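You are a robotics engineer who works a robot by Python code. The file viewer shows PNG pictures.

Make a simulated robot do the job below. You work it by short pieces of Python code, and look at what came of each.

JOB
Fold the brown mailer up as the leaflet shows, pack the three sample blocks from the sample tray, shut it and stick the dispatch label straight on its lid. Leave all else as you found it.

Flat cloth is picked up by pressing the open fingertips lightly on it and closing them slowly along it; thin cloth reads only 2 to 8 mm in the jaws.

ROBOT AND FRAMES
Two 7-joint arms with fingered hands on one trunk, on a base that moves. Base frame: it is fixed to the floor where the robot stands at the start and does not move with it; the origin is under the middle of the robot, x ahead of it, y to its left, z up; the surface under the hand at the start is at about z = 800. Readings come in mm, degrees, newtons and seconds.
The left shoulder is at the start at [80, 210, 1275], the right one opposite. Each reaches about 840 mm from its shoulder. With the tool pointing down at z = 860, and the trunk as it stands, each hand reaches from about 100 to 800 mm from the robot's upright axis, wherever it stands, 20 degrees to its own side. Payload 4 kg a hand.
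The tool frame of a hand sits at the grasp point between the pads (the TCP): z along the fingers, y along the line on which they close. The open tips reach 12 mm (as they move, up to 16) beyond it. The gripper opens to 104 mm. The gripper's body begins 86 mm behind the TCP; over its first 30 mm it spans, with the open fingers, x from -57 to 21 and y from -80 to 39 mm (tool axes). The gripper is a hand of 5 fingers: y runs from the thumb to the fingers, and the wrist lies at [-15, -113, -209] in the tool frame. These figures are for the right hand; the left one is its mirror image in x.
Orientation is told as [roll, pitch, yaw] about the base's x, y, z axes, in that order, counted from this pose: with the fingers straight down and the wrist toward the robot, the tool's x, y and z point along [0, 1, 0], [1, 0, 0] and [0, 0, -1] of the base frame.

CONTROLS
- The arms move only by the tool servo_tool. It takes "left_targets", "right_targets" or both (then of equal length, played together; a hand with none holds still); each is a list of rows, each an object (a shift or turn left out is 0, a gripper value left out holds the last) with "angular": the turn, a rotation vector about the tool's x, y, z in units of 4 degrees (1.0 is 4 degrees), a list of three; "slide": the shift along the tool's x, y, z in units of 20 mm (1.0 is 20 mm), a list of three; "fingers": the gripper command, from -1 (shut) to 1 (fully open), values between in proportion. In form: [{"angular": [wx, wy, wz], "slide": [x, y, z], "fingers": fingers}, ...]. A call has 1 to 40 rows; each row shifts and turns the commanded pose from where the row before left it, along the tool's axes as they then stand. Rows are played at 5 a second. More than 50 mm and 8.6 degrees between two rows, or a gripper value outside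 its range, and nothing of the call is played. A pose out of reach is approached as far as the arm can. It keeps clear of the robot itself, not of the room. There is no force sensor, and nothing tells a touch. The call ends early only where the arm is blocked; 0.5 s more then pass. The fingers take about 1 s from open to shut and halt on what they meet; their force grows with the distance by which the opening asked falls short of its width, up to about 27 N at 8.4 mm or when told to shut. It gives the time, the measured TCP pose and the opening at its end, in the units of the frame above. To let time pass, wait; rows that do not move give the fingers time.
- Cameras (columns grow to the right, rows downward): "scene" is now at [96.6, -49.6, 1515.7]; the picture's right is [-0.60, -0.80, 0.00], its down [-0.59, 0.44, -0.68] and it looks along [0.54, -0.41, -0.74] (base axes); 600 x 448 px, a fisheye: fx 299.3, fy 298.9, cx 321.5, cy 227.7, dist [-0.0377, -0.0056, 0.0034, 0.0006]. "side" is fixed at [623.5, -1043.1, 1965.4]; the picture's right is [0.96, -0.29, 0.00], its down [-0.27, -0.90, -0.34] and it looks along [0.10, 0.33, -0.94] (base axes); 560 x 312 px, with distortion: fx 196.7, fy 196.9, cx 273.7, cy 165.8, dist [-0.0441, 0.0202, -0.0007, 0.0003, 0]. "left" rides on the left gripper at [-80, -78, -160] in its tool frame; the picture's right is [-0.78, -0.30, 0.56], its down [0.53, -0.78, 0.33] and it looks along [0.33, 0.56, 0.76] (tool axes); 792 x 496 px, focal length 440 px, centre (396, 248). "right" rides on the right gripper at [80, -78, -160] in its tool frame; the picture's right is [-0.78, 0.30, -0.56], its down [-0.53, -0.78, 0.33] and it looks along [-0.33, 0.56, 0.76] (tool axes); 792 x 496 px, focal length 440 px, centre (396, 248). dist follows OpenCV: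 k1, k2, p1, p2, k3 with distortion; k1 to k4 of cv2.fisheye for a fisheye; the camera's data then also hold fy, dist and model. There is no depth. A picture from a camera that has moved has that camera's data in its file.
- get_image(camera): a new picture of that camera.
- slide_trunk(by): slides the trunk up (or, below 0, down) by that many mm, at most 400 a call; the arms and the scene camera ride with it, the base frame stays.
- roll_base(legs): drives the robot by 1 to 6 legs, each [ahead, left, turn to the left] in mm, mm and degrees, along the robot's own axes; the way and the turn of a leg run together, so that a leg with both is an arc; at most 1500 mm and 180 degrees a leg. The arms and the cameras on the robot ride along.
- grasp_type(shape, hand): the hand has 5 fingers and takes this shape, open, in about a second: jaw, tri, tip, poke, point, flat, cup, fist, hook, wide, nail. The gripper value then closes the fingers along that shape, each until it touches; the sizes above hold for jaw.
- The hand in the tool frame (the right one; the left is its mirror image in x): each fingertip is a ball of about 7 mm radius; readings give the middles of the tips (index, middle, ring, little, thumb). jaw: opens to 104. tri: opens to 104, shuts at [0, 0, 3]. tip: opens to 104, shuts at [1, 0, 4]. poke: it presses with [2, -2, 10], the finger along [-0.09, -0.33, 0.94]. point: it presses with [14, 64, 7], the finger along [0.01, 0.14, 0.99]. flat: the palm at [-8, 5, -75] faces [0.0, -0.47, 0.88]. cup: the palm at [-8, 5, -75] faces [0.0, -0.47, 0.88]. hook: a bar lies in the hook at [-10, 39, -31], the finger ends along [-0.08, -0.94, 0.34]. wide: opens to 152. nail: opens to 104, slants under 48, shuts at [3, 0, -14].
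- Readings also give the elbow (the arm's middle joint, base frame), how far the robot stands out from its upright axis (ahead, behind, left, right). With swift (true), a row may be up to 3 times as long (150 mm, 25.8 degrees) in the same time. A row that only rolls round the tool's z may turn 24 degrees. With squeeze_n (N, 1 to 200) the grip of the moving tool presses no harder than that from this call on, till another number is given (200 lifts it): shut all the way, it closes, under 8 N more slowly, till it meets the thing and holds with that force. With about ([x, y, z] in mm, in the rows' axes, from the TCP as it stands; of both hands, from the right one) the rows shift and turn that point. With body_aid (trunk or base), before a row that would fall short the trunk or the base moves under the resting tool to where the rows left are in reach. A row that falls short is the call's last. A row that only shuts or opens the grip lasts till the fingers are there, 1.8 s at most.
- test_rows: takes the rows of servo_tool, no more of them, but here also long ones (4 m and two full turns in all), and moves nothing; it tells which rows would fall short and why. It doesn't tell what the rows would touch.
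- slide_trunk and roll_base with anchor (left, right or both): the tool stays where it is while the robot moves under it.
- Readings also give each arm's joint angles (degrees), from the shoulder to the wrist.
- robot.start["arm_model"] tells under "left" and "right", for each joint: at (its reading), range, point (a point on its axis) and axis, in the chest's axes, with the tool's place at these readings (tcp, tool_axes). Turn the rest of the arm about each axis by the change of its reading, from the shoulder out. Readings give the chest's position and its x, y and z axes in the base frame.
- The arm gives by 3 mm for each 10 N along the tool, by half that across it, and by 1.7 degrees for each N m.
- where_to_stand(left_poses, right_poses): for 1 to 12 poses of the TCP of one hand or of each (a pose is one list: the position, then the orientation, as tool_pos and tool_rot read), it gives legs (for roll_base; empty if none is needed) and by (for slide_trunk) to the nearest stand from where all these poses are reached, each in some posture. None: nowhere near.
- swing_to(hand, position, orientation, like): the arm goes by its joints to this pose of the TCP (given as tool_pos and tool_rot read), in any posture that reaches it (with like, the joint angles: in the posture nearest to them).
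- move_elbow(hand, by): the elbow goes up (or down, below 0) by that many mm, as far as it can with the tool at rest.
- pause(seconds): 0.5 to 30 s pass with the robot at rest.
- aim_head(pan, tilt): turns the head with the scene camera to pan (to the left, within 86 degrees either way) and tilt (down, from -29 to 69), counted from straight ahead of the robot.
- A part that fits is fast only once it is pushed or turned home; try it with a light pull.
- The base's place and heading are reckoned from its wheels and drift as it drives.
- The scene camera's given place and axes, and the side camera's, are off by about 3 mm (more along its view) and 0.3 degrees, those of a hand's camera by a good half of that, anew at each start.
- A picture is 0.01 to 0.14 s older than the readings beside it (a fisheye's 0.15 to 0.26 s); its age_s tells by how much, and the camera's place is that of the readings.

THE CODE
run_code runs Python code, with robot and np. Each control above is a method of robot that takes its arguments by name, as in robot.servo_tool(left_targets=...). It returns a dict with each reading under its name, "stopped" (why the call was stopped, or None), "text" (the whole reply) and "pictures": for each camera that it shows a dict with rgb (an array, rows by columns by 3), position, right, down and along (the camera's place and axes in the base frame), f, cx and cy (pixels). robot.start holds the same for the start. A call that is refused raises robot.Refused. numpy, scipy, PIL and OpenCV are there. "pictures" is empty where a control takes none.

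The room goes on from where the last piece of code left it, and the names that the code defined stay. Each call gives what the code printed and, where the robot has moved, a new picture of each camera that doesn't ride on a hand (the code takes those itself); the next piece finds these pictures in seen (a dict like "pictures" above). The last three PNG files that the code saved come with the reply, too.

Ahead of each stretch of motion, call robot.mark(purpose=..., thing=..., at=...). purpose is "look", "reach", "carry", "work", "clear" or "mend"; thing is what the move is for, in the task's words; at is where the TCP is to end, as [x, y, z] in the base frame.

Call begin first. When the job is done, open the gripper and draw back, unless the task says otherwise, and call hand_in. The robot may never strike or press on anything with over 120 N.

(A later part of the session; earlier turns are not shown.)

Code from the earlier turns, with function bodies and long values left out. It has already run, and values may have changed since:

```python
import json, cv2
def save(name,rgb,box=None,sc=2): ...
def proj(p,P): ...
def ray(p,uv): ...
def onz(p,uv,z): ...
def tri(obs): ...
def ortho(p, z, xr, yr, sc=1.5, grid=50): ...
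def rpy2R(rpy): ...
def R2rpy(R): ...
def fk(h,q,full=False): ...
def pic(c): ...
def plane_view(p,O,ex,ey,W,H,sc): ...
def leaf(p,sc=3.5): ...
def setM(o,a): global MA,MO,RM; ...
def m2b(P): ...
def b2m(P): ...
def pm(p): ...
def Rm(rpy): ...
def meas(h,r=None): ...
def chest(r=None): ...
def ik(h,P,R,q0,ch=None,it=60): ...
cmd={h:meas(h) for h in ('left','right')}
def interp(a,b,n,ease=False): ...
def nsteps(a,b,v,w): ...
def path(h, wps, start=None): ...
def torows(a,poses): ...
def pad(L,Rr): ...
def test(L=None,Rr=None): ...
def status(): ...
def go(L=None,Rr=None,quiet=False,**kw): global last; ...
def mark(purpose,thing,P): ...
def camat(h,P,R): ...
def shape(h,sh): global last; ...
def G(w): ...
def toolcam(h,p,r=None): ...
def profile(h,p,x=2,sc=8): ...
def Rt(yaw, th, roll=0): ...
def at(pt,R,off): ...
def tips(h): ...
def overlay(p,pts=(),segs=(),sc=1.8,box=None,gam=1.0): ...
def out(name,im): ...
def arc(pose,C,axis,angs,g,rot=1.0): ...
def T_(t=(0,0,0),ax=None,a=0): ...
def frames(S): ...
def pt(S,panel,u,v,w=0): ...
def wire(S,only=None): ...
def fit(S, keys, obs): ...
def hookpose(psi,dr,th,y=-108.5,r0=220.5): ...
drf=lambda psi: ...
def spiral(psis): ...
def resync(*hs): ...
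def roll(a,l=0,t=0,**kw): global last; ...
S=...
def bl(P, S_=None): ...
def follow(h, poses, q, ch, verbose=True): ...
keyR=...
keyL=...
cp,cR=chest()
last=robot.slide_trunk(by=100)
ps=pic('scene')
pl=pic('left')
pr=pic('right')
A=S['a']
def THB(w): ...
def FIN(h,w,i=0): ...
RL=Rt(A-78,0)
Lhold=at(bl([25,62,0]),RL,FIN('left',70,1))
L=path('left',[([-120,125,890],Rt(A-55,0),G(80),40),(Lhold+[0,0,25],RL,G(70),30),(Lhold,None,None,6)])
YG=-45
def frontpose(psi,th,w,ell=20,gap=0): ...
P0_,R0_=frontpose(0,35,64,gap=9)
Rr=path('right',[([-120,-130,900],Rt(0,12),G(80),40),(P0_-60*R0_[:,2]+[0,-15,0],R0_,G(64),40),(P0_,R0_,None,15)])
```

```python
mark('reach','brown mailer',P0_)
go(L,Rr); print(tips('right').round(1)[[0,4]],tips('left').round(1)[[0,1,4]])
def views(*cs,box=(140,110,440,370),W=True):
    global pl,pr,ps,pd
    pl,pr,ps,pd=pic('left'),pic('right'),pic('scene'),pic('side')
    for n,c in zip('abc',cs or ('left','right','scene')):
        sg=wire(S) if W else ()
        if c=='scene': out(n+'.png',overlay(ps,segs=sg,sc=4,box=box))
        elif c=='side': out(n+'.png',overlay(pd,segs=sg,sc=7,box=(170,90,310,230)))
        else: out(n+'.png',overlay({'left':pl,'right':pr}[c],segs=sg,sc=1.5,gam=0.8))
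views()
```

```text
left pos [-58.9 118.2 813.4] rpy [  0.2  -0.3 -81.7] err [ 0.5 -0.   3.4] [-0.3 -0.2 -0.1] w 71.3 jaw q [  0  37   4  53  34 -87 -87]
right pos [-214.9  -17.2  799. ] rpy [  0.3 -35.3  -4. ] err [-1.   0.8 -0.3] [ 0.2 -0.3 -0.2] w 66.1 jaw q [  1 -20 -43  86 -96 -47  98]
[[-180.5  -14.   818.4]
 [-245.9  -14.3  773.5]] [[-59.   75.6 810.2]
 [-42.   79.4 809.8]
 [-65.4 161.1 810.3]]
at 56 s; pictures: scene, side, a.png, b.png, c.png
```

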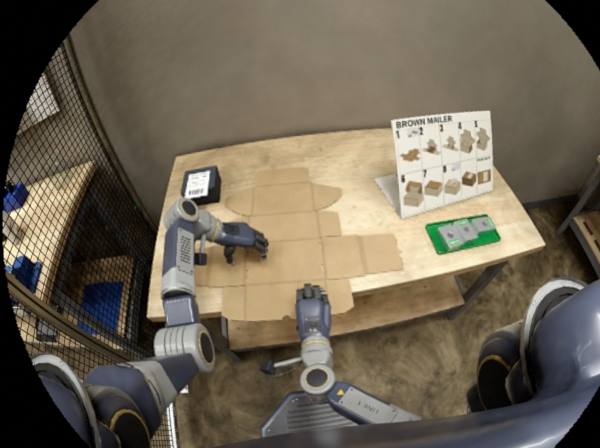

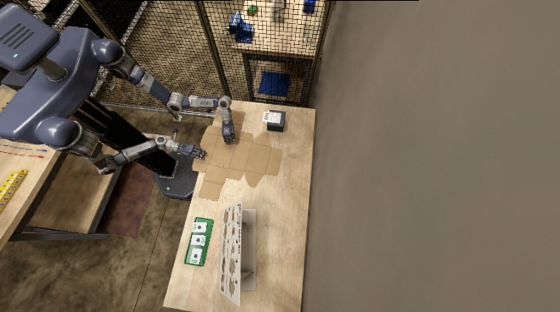

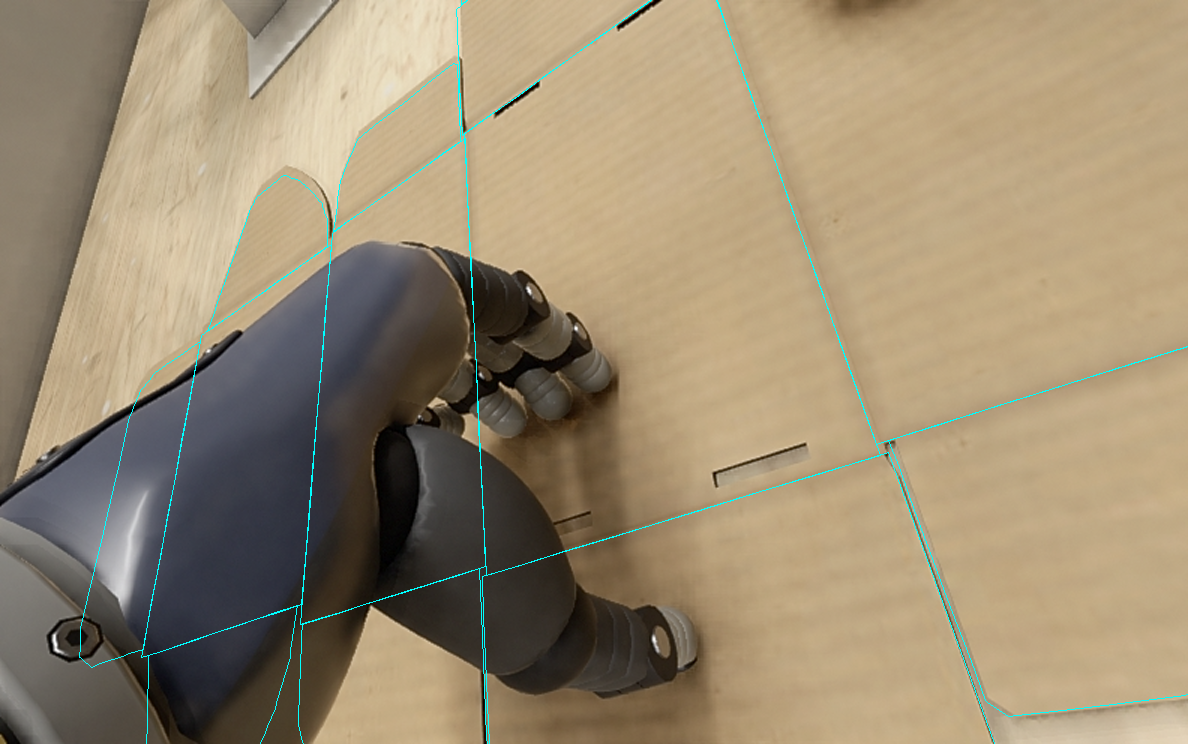

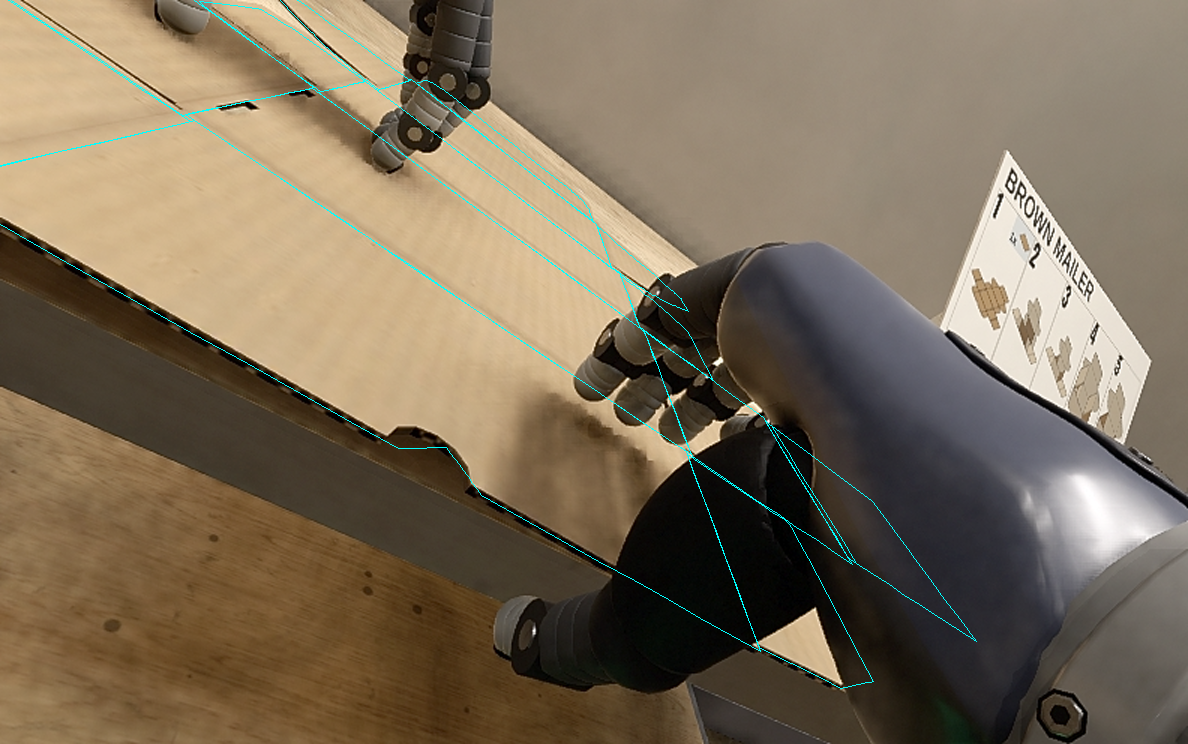

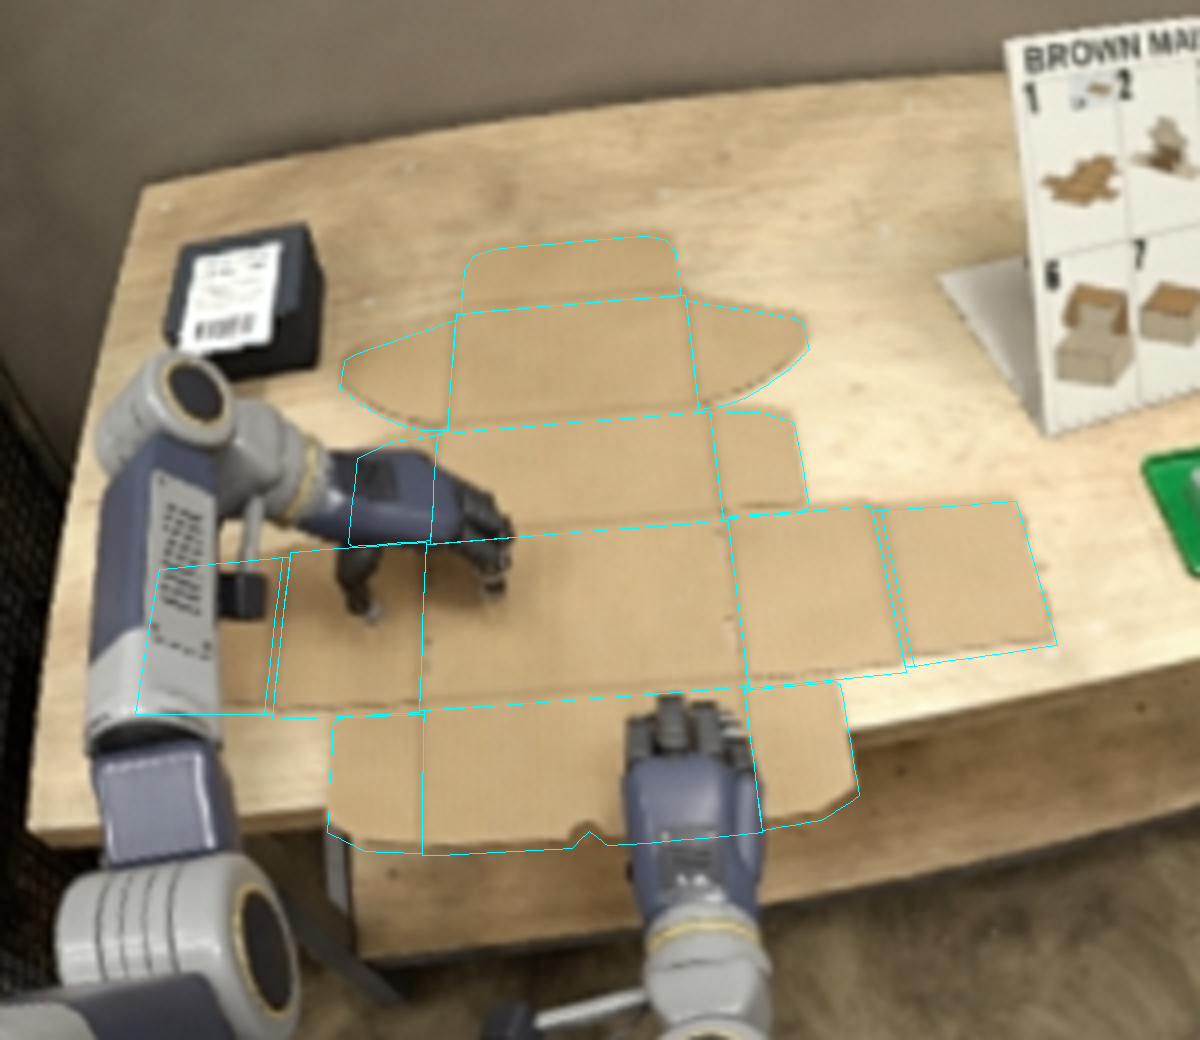

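```python
im=profile('right',pr,x=0)
P,R=meas('right'); E=R.T@(pt(S,'F',-101.5,YG)-P); E2=R.T@(pt(S,'F',-41.5,YG)-P); print(E,E2,last['right_fingertips'])
cv2.line(im,(int((E[1]+80)*8),int((E[2]+100)*8)),(int((E2[1]+80)*8),int((E2[2]+100)*8)),(0,255,255),2)
out('a.png',im)
save('b.png',pr['rgb'],(200,0,400,130),6)
```

```text
[ -0.86031364 -20.84402515 -17.21370018] [-0.66629111 28.12327096 17.45856924] [[5.6, 39.1, 3.9], [-10.7, 38.9, 3.6], [-27.5, 39.8, 0.8], [-43.0, 41.5, -11.9], [0.7, -40.1, 2.8]]
at 56 s; pictures: a.png, b.png
```

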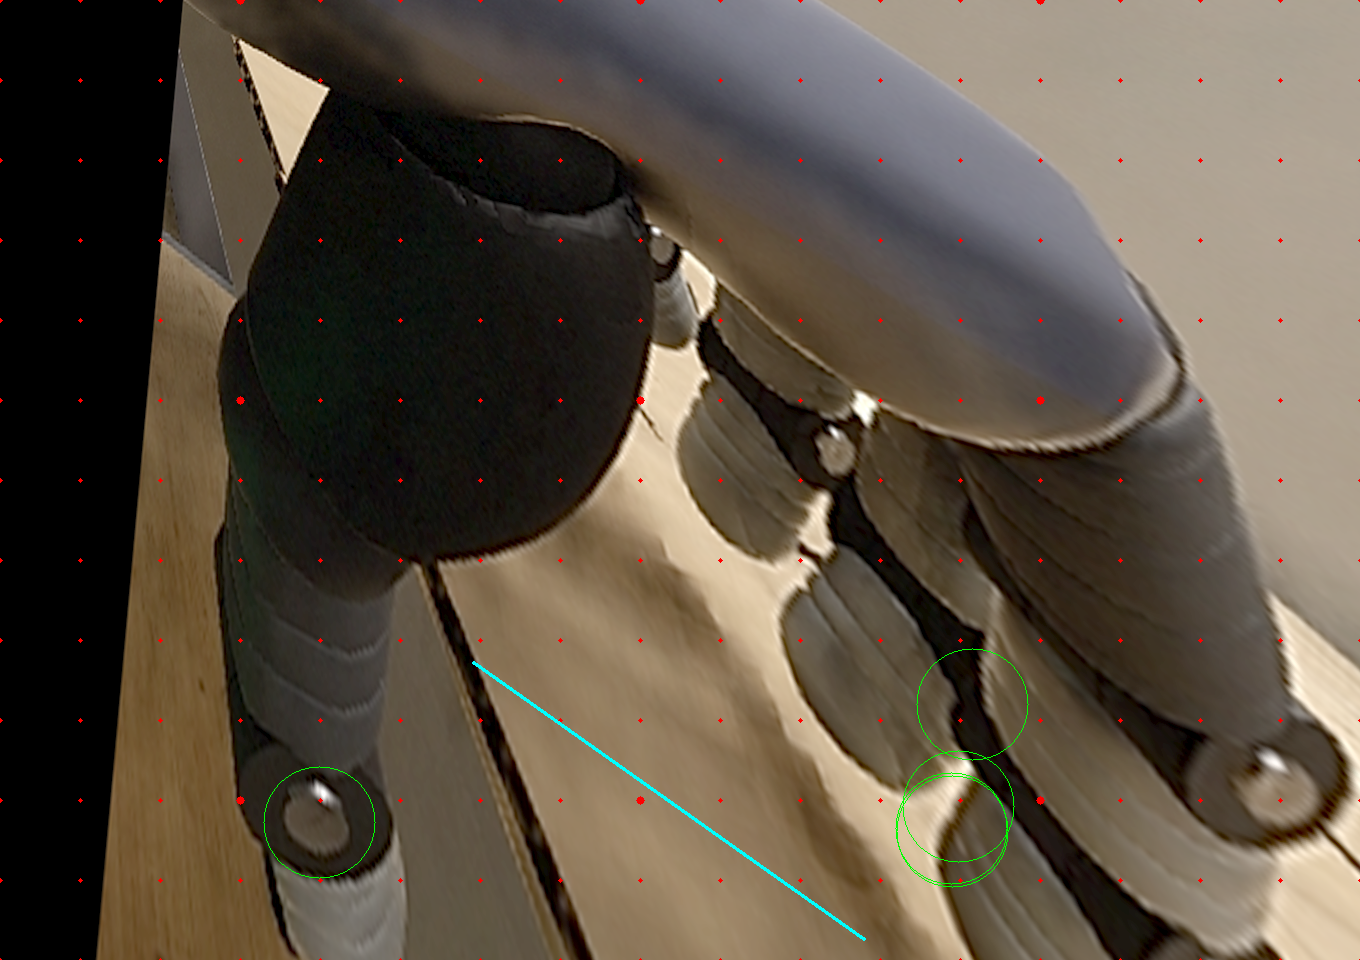

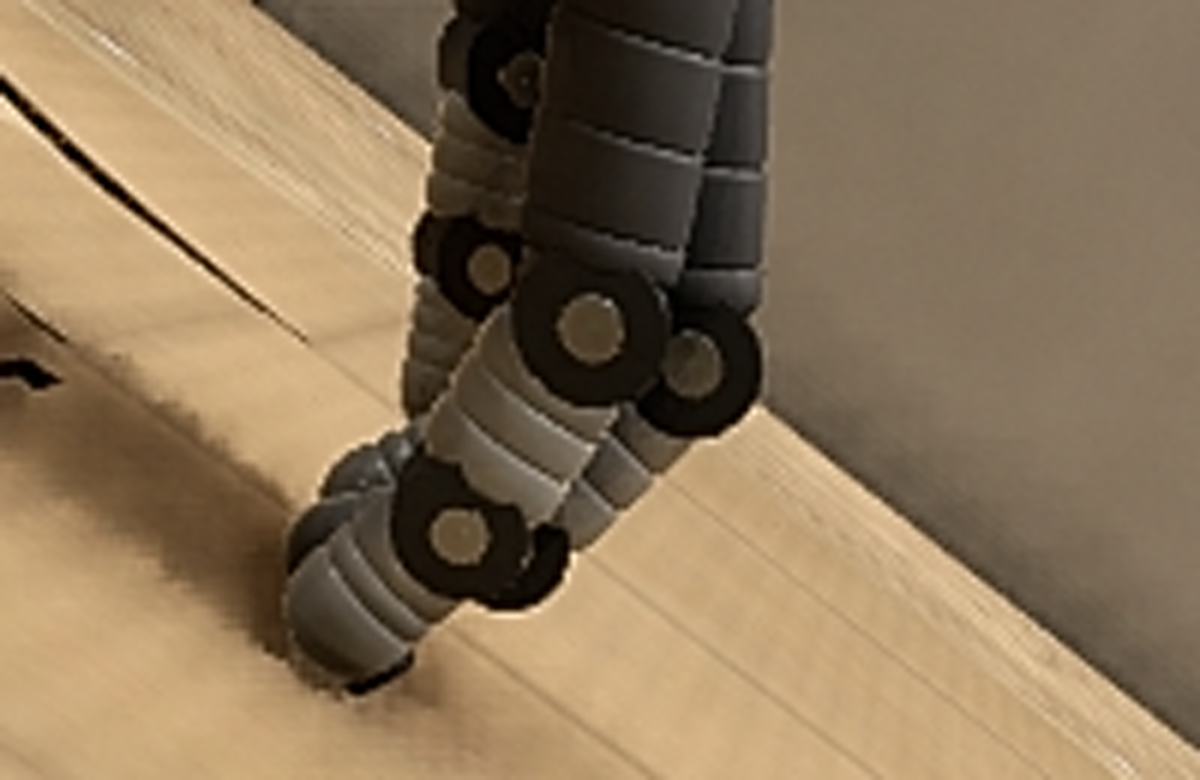

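```python
thf=lambda psi: np.interp(psi,[0,35,85,115],[35,35,8,3])
Rr=[(*frontpose(0,35,64,gap=3),G(64))]+[(*frontpose(p_,thf(p_),64,ell=22,gap=-1),G(64)) for p_ in list(np.arange(2,115,7.5))+[115]]
test(None,Rr)
mark('work','brown mailer',Rr[-1][0])
go(None,Rr); S['F']=115
views()
```

```text
every row is in reach
right fingertips at the last pose, as now bent (base frame): [[474.0, -493.0, 879.0], [466.0, -508.0, 879.0], [459.0, -523.0, 883.0], [453.0, -538.0, 895.0], [402.0, -461.0, 876.0]]
left pos [-57.4 119.  814.9] rpy [  0.4   0.  -81.5] err [2.  0.8 4.9] [ 0.1 -0.4  0.1] w 66.3 jaw q [  0  37   4  53  34 -87 -87]
right pos [-73.1 -25.7 880.7] rpy [ 0.2 -3.  -3.7] err [ 1.4  1.2 -0.3] [ 0.2 -0.  -0. ] w 63.8 jaw q [  7  28 -49  88  -8 -79  48]
at 60 s; pictures: scene, side, a.png, b.png, c.png
```

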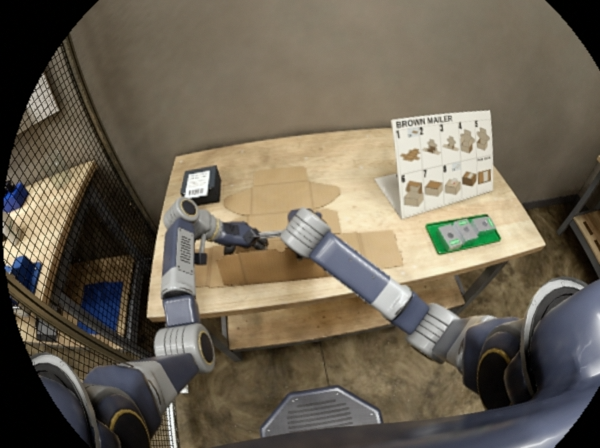

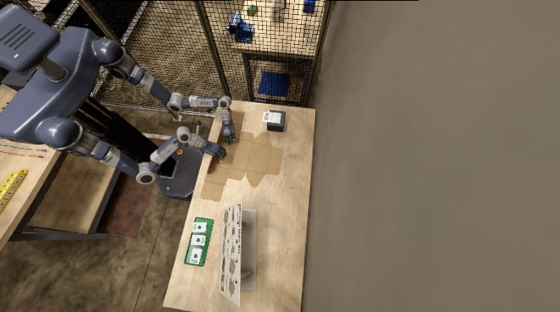

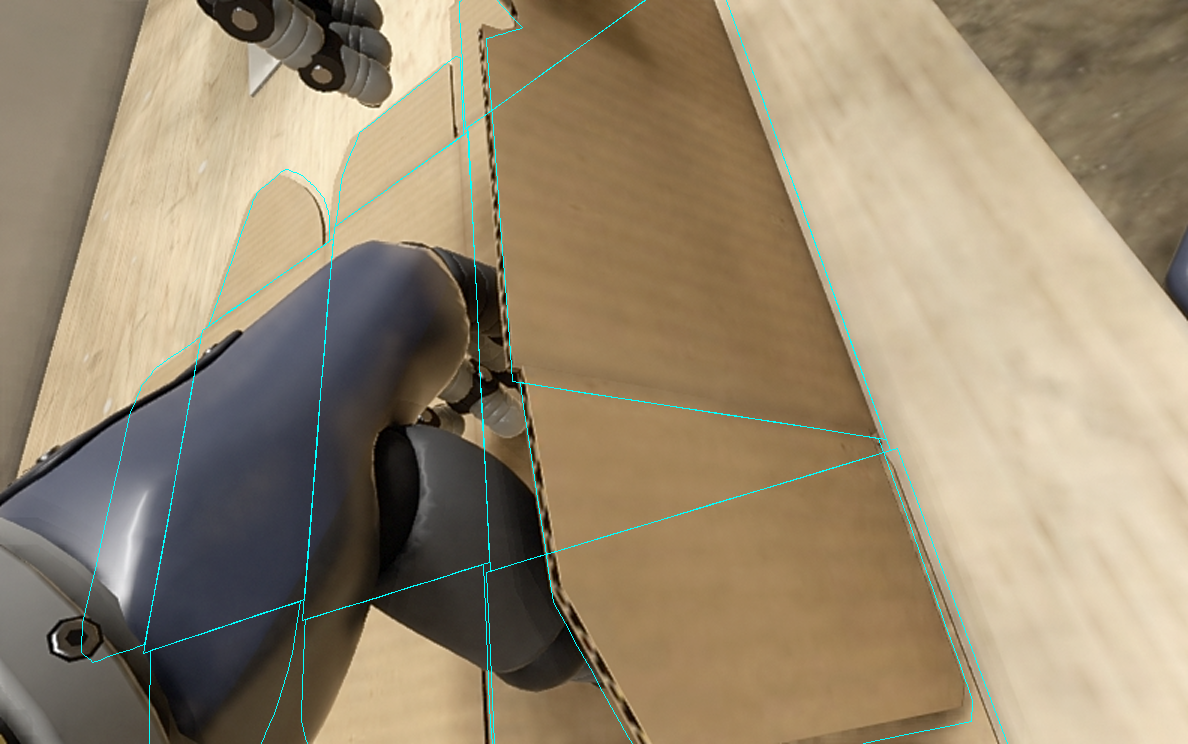

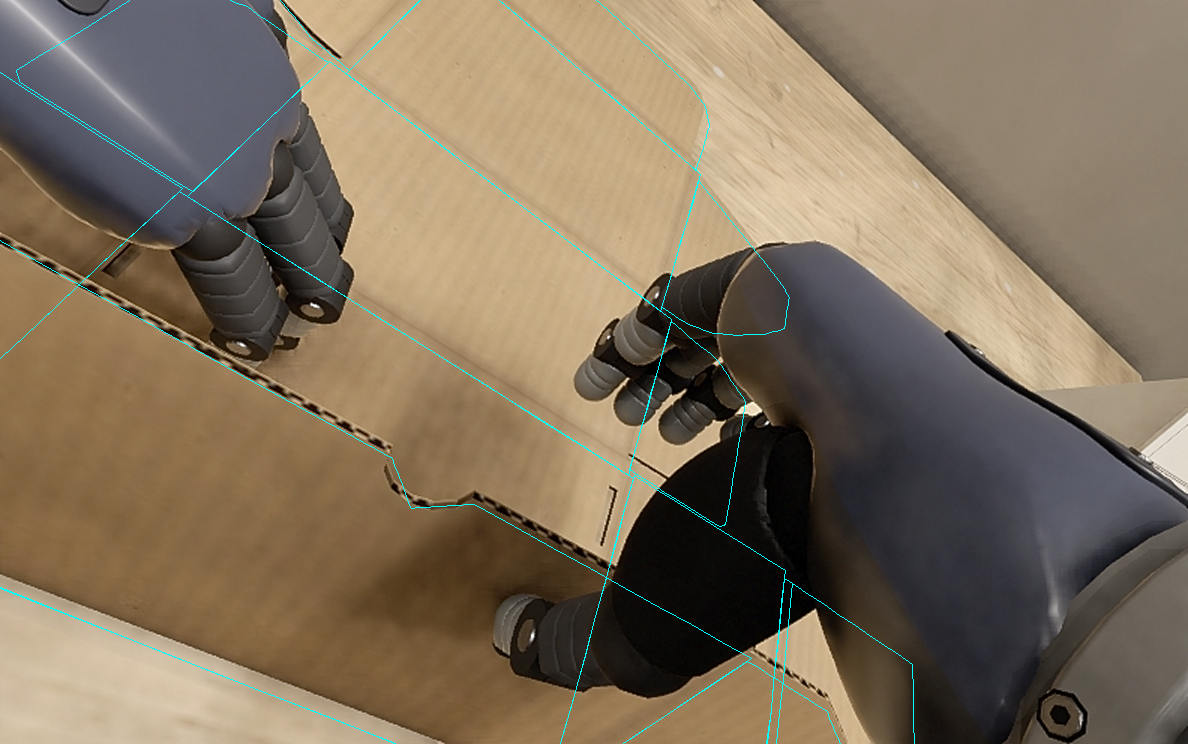

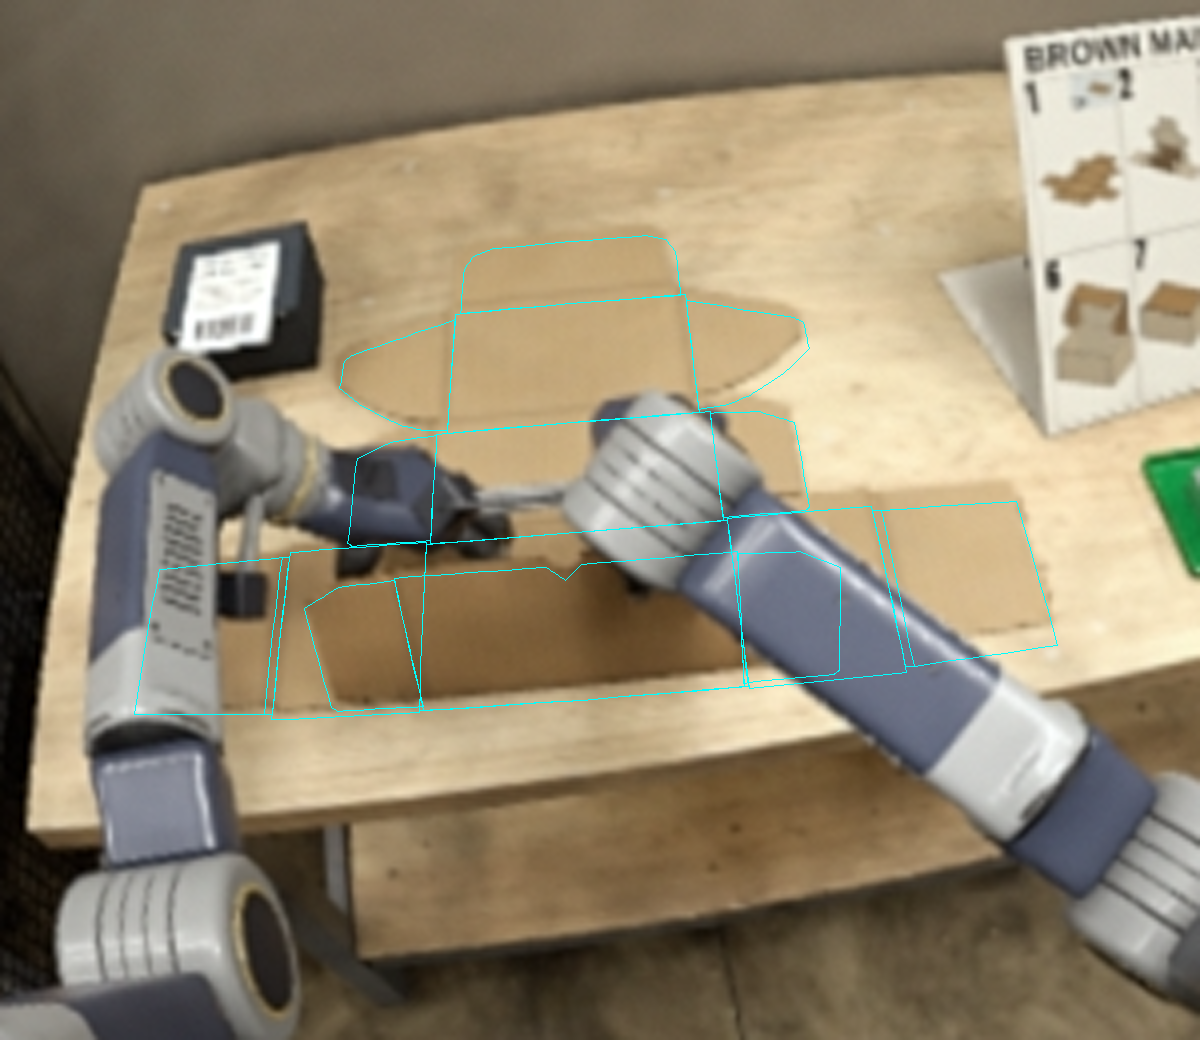

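```python
S=fit(S,['x','y','a','F'],[(pr,'base',(68,-105),(629/1.5,455/1.5)),(pr,'base',(48,-100),(610/1.5,487/1.5)),(pr,'lid',(2,97),(340/1.5,57/1.5)),(pl,'base',(-66.5,106),(877/1.5,436/1.5)),(pl,'F',(-101.5,105),(514/1.5,370/1.5)),(pr,'F',(-101.5,-11),(476/1.5,496/1.5)),(pl,'base',(68,-106),(457/1.5,134/1.5))])
A=S['a']
Rp=Rt(A,0); Pp=bl([-66.5,YG,80])
go(None,path('right',[(Pp,Rp,None,10)]))
S['F']=90; views()
```

```text
{'x': -66.7, 'y': 17.6, 'a': -2.1, 'F': 113.3} res [ 0.2  1.   1.   1.1  0.2  3.2  0.1  0.8  1.3  2.1  2.5  1.3 -1.9  5. ]
left pos [-57.4 118.9 814.9] rpy [  0.4   0.  -81.6] err [2.1 0.7 4.9] [ 0.1 -0.4  0. ] w 66.5 jaw q [  0  37   4  53  34 -87 -87]
right pos [-134.   -24.8  882.6] rpy [-0.1  0.1 -2.2] err [0.8 0.2 1.6] [-0.1  0.1 -0.1] w 63.6 jaw q [  9  20 -51  98 -11 -85  45]
at 62 s; pictures: scene, side, a.png, b.png, c.png
```

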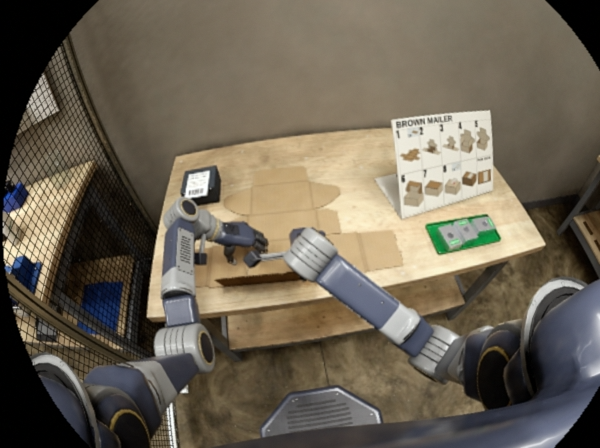

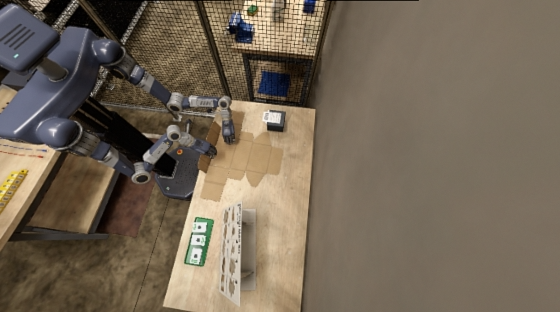

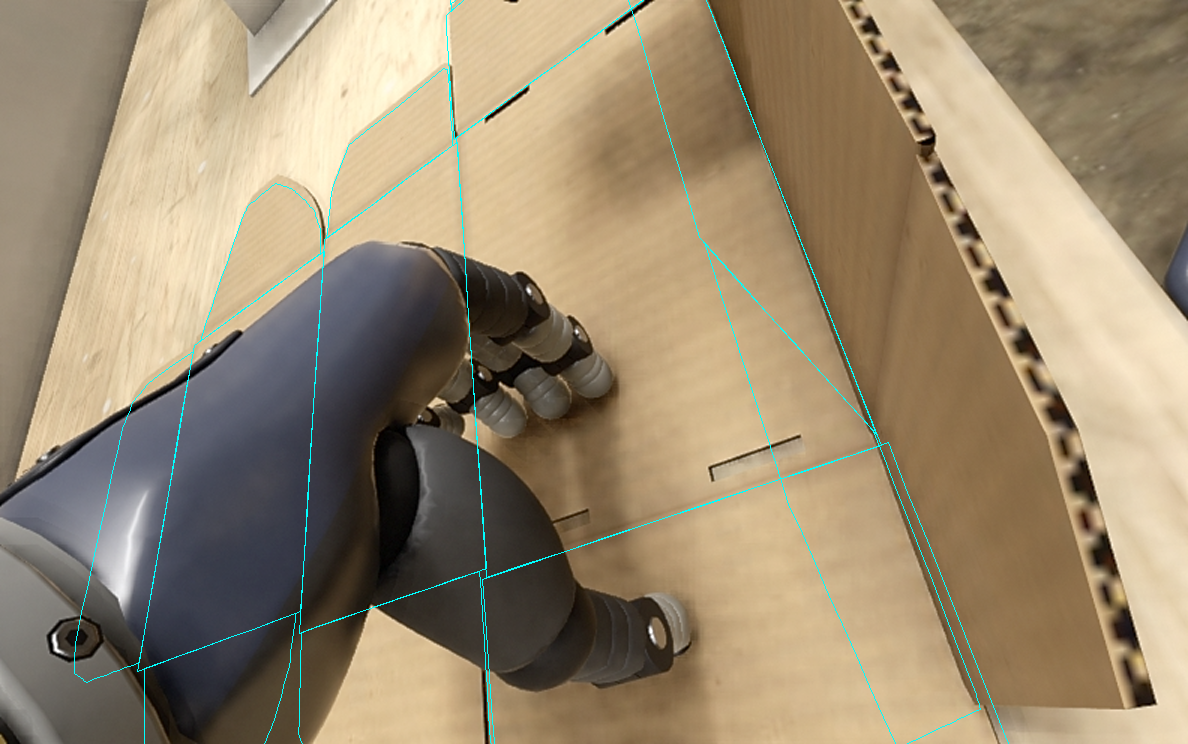

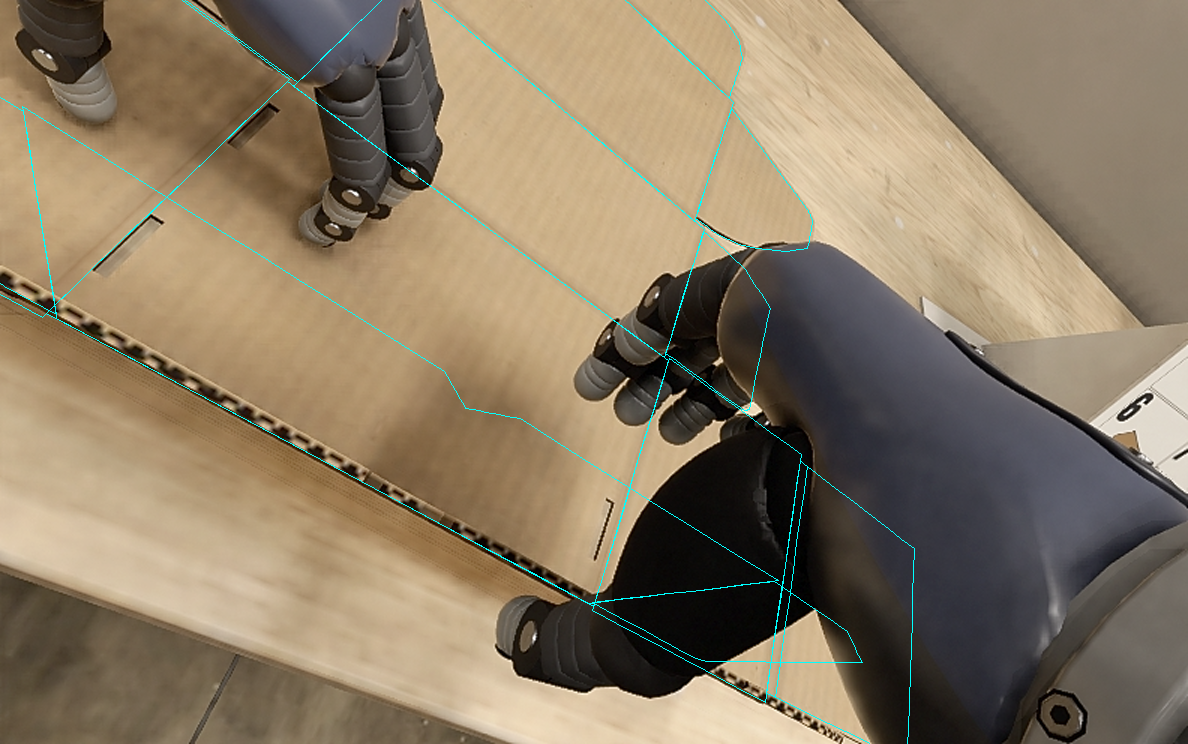

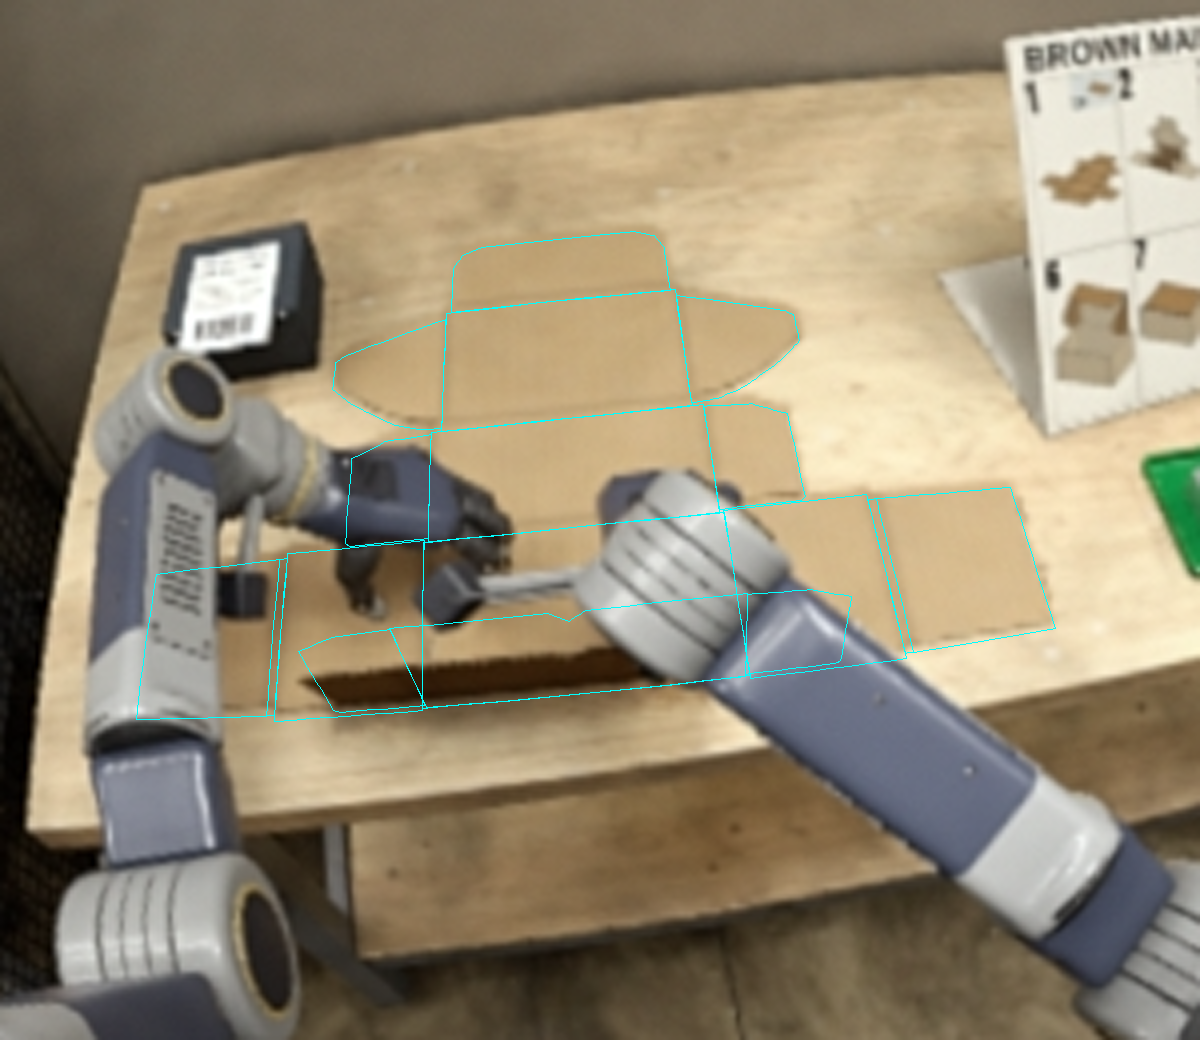

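```python
S=fit(S,['F'],[(pl,'F',(-101.5,105),(928/1.5,143/1.5))])
go(None,path('right',[(None,None,1,10,4)]))
views()
```

```text
{'F': 73.2} res [0.5 1.5]
left pos [-57.4 118.9 814.9] rpy [  0.4   0.  -81.6] err [2.1 0.7 4.9] [ 0.1 -0.4  0. ] w 66.5 jaw q [  0  37   4  53  34 -87 -87]
right pos [-133.9  -24.8  882.5] rpy [-0.1  0.1 -2.2] err [0.9 0.2 1.5] [-0.1  0.1 -0.1] w 98.1 jaw q [  9  20 -51  98 -10 -85  45]
at 64 s; pictures: scene, side, a.png, b.png, c.png
```

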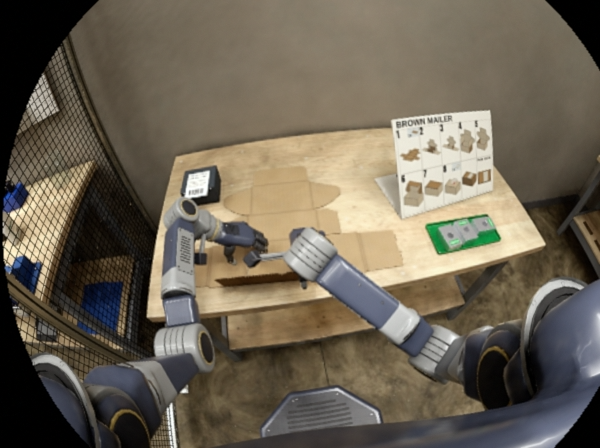

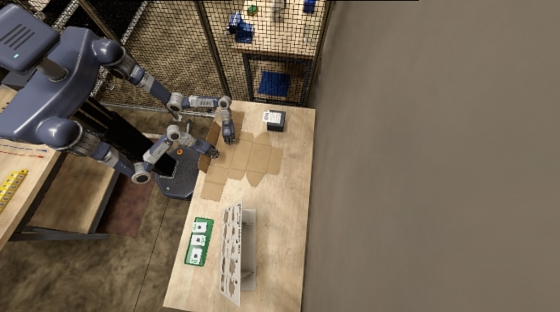

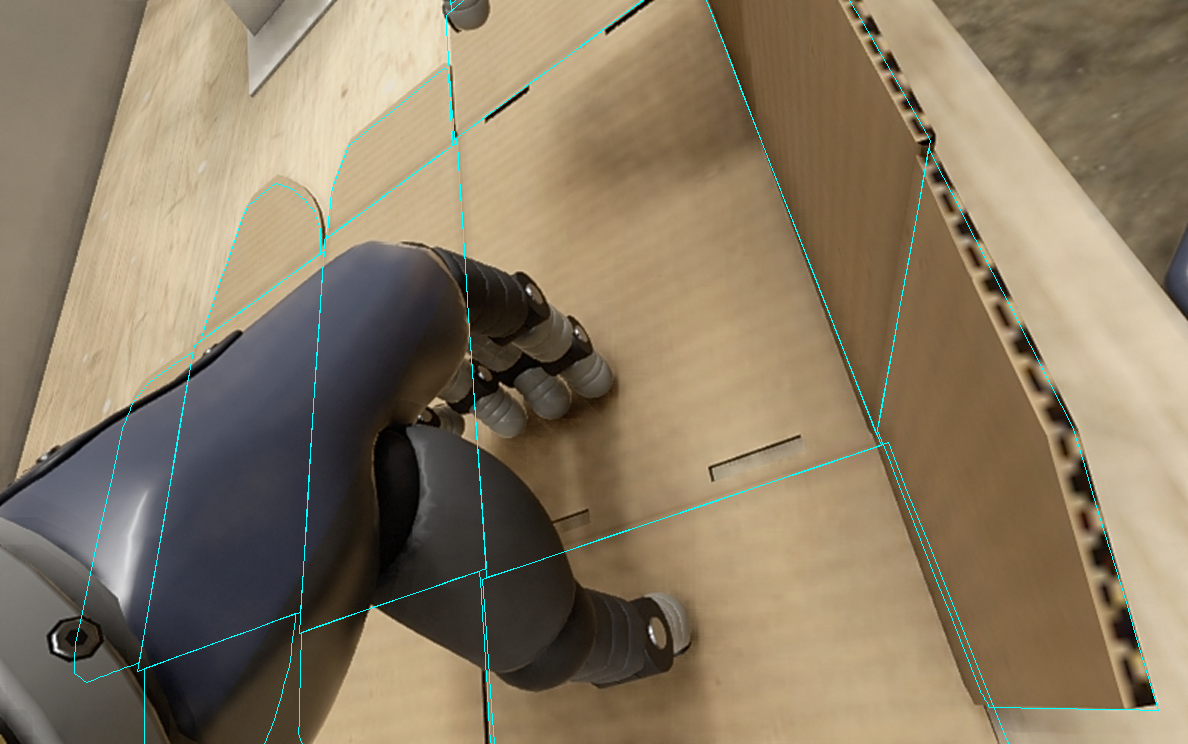

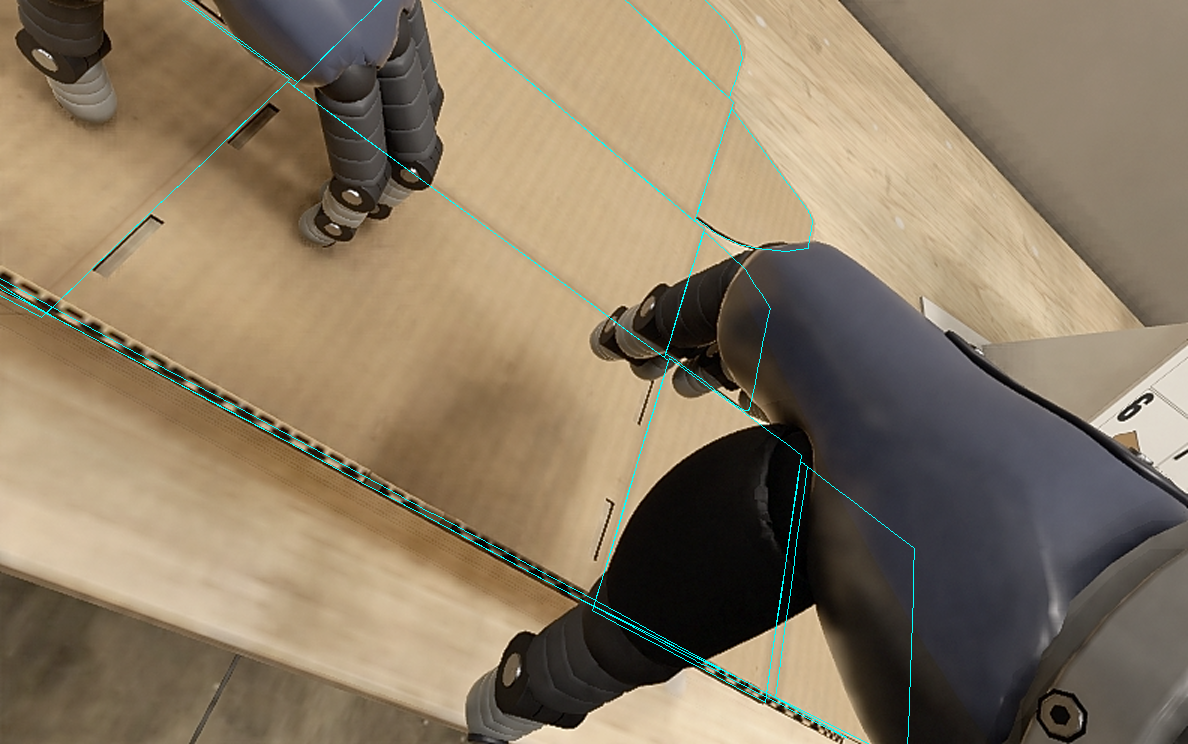

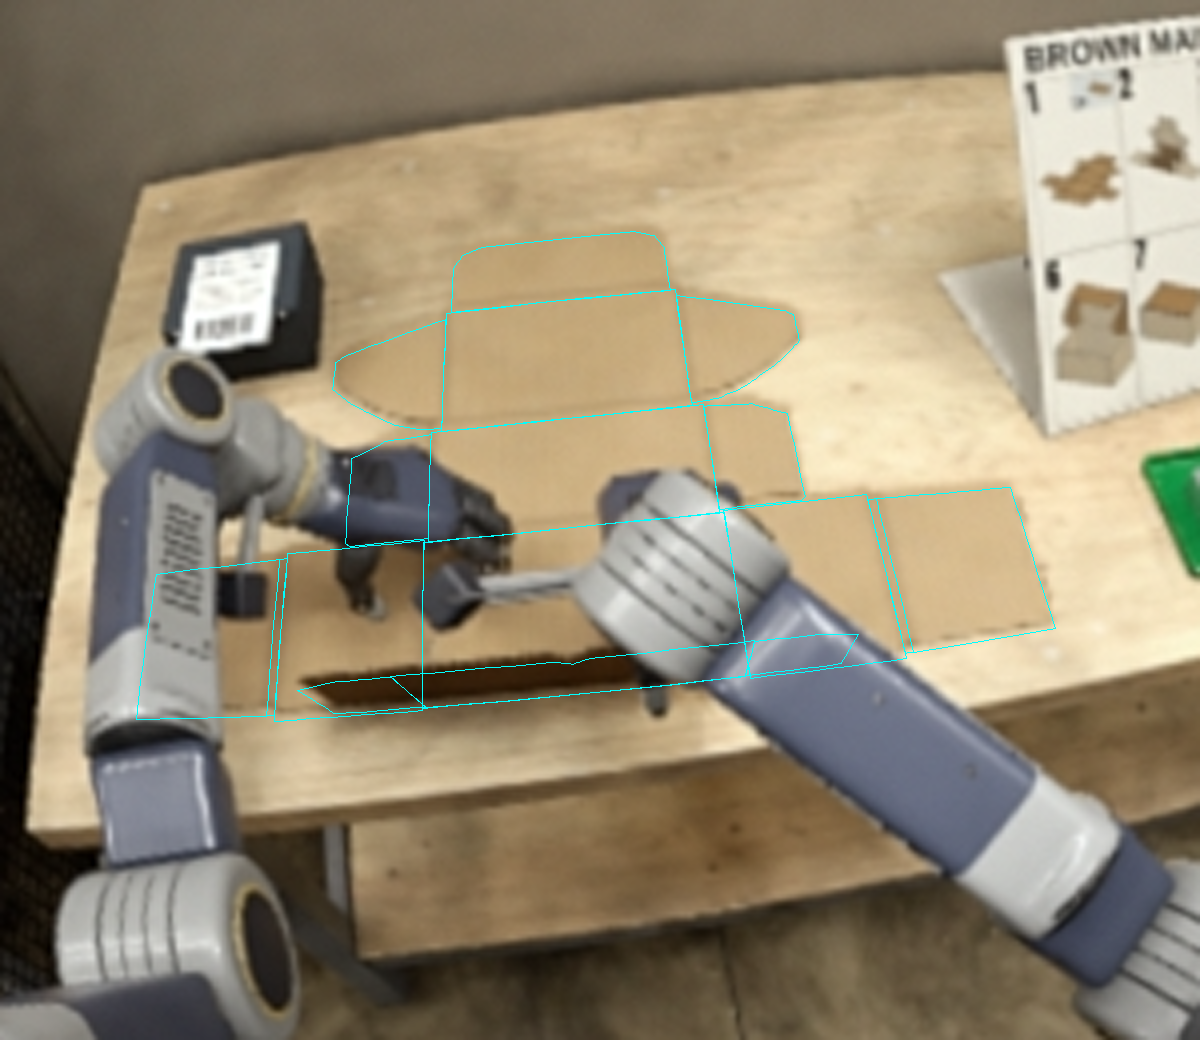

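```python
RL=Rt(A-86,0)
Lhold=at(bl([46,62,0]),RL,FIN('left',70,1)); Lhold[2]=810.0
L=path('left',[(cmd['left'][0]+[2,0,9],None,None,9),(Lhold+[0,0,9],RL,None,20),(Lhold,None,None,5)])
def fp(psi,w=64): return (*frontpose(psi,0,w,ell=22,gap=-1),G(w))
Rr=path('right',[(frontpose(78,0,64,ell=22,gap=0)[0],None,G(64),10,5)])+[fp(p_) for p_ in (86,94,102,110,117,123,127,130,130)]+[fp(p_) for p_ in (124,116,108,100,92)]
Rr+=path('right',[(Pp,Rp,None,10)],start=Rr[-1])
mark('work','brown mailer',Pp)
go(L,Rr[:14]); S['F']=130; views('left','right')
S130=(pl,pr)
go(None,Rr[14:]); S['F']=88; pl=pic('left'); out('c.png',overlay(pl,segs=wire(S),sc=1.5))
```

```text
left pos [-28.3 119.8 814.7] rpy [  0.5  -0.7 -87.9] err [2.6 0.4 4.7] [-0.7 -0.5  0.2] w 68.6 jaw q [  1  47   3  38  35 -86 -95]
right pos [-51.  -27.2 871.7] rpy [-0.1  0.2 -2.1] err [-1.1  0.9  2.2] [-0.1  0.2 -0. ] w 65.9 jaw q [  5  32 -45  80  -2 -76  44]
left pos [-28.6 119.9 814.8] rpy [  0.4  -0.4 -88. ] err [2.3 0.5 4.8] [-0.4 -0.4  0.1] w 73.7 jaw q [  1  47   3  37  35 -86 -95]
right pos [-134.1  -24.5  882.5] rpy [-0.1  0.  -2.2] err [0.7 0.5 1.5] [-0.1  0.  -0.1] w 63.3 jaw q [  8  20 -50  98 -11 -85  45]
at 70 s; pictures: scene, side, a.png, b.png, c.png
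```

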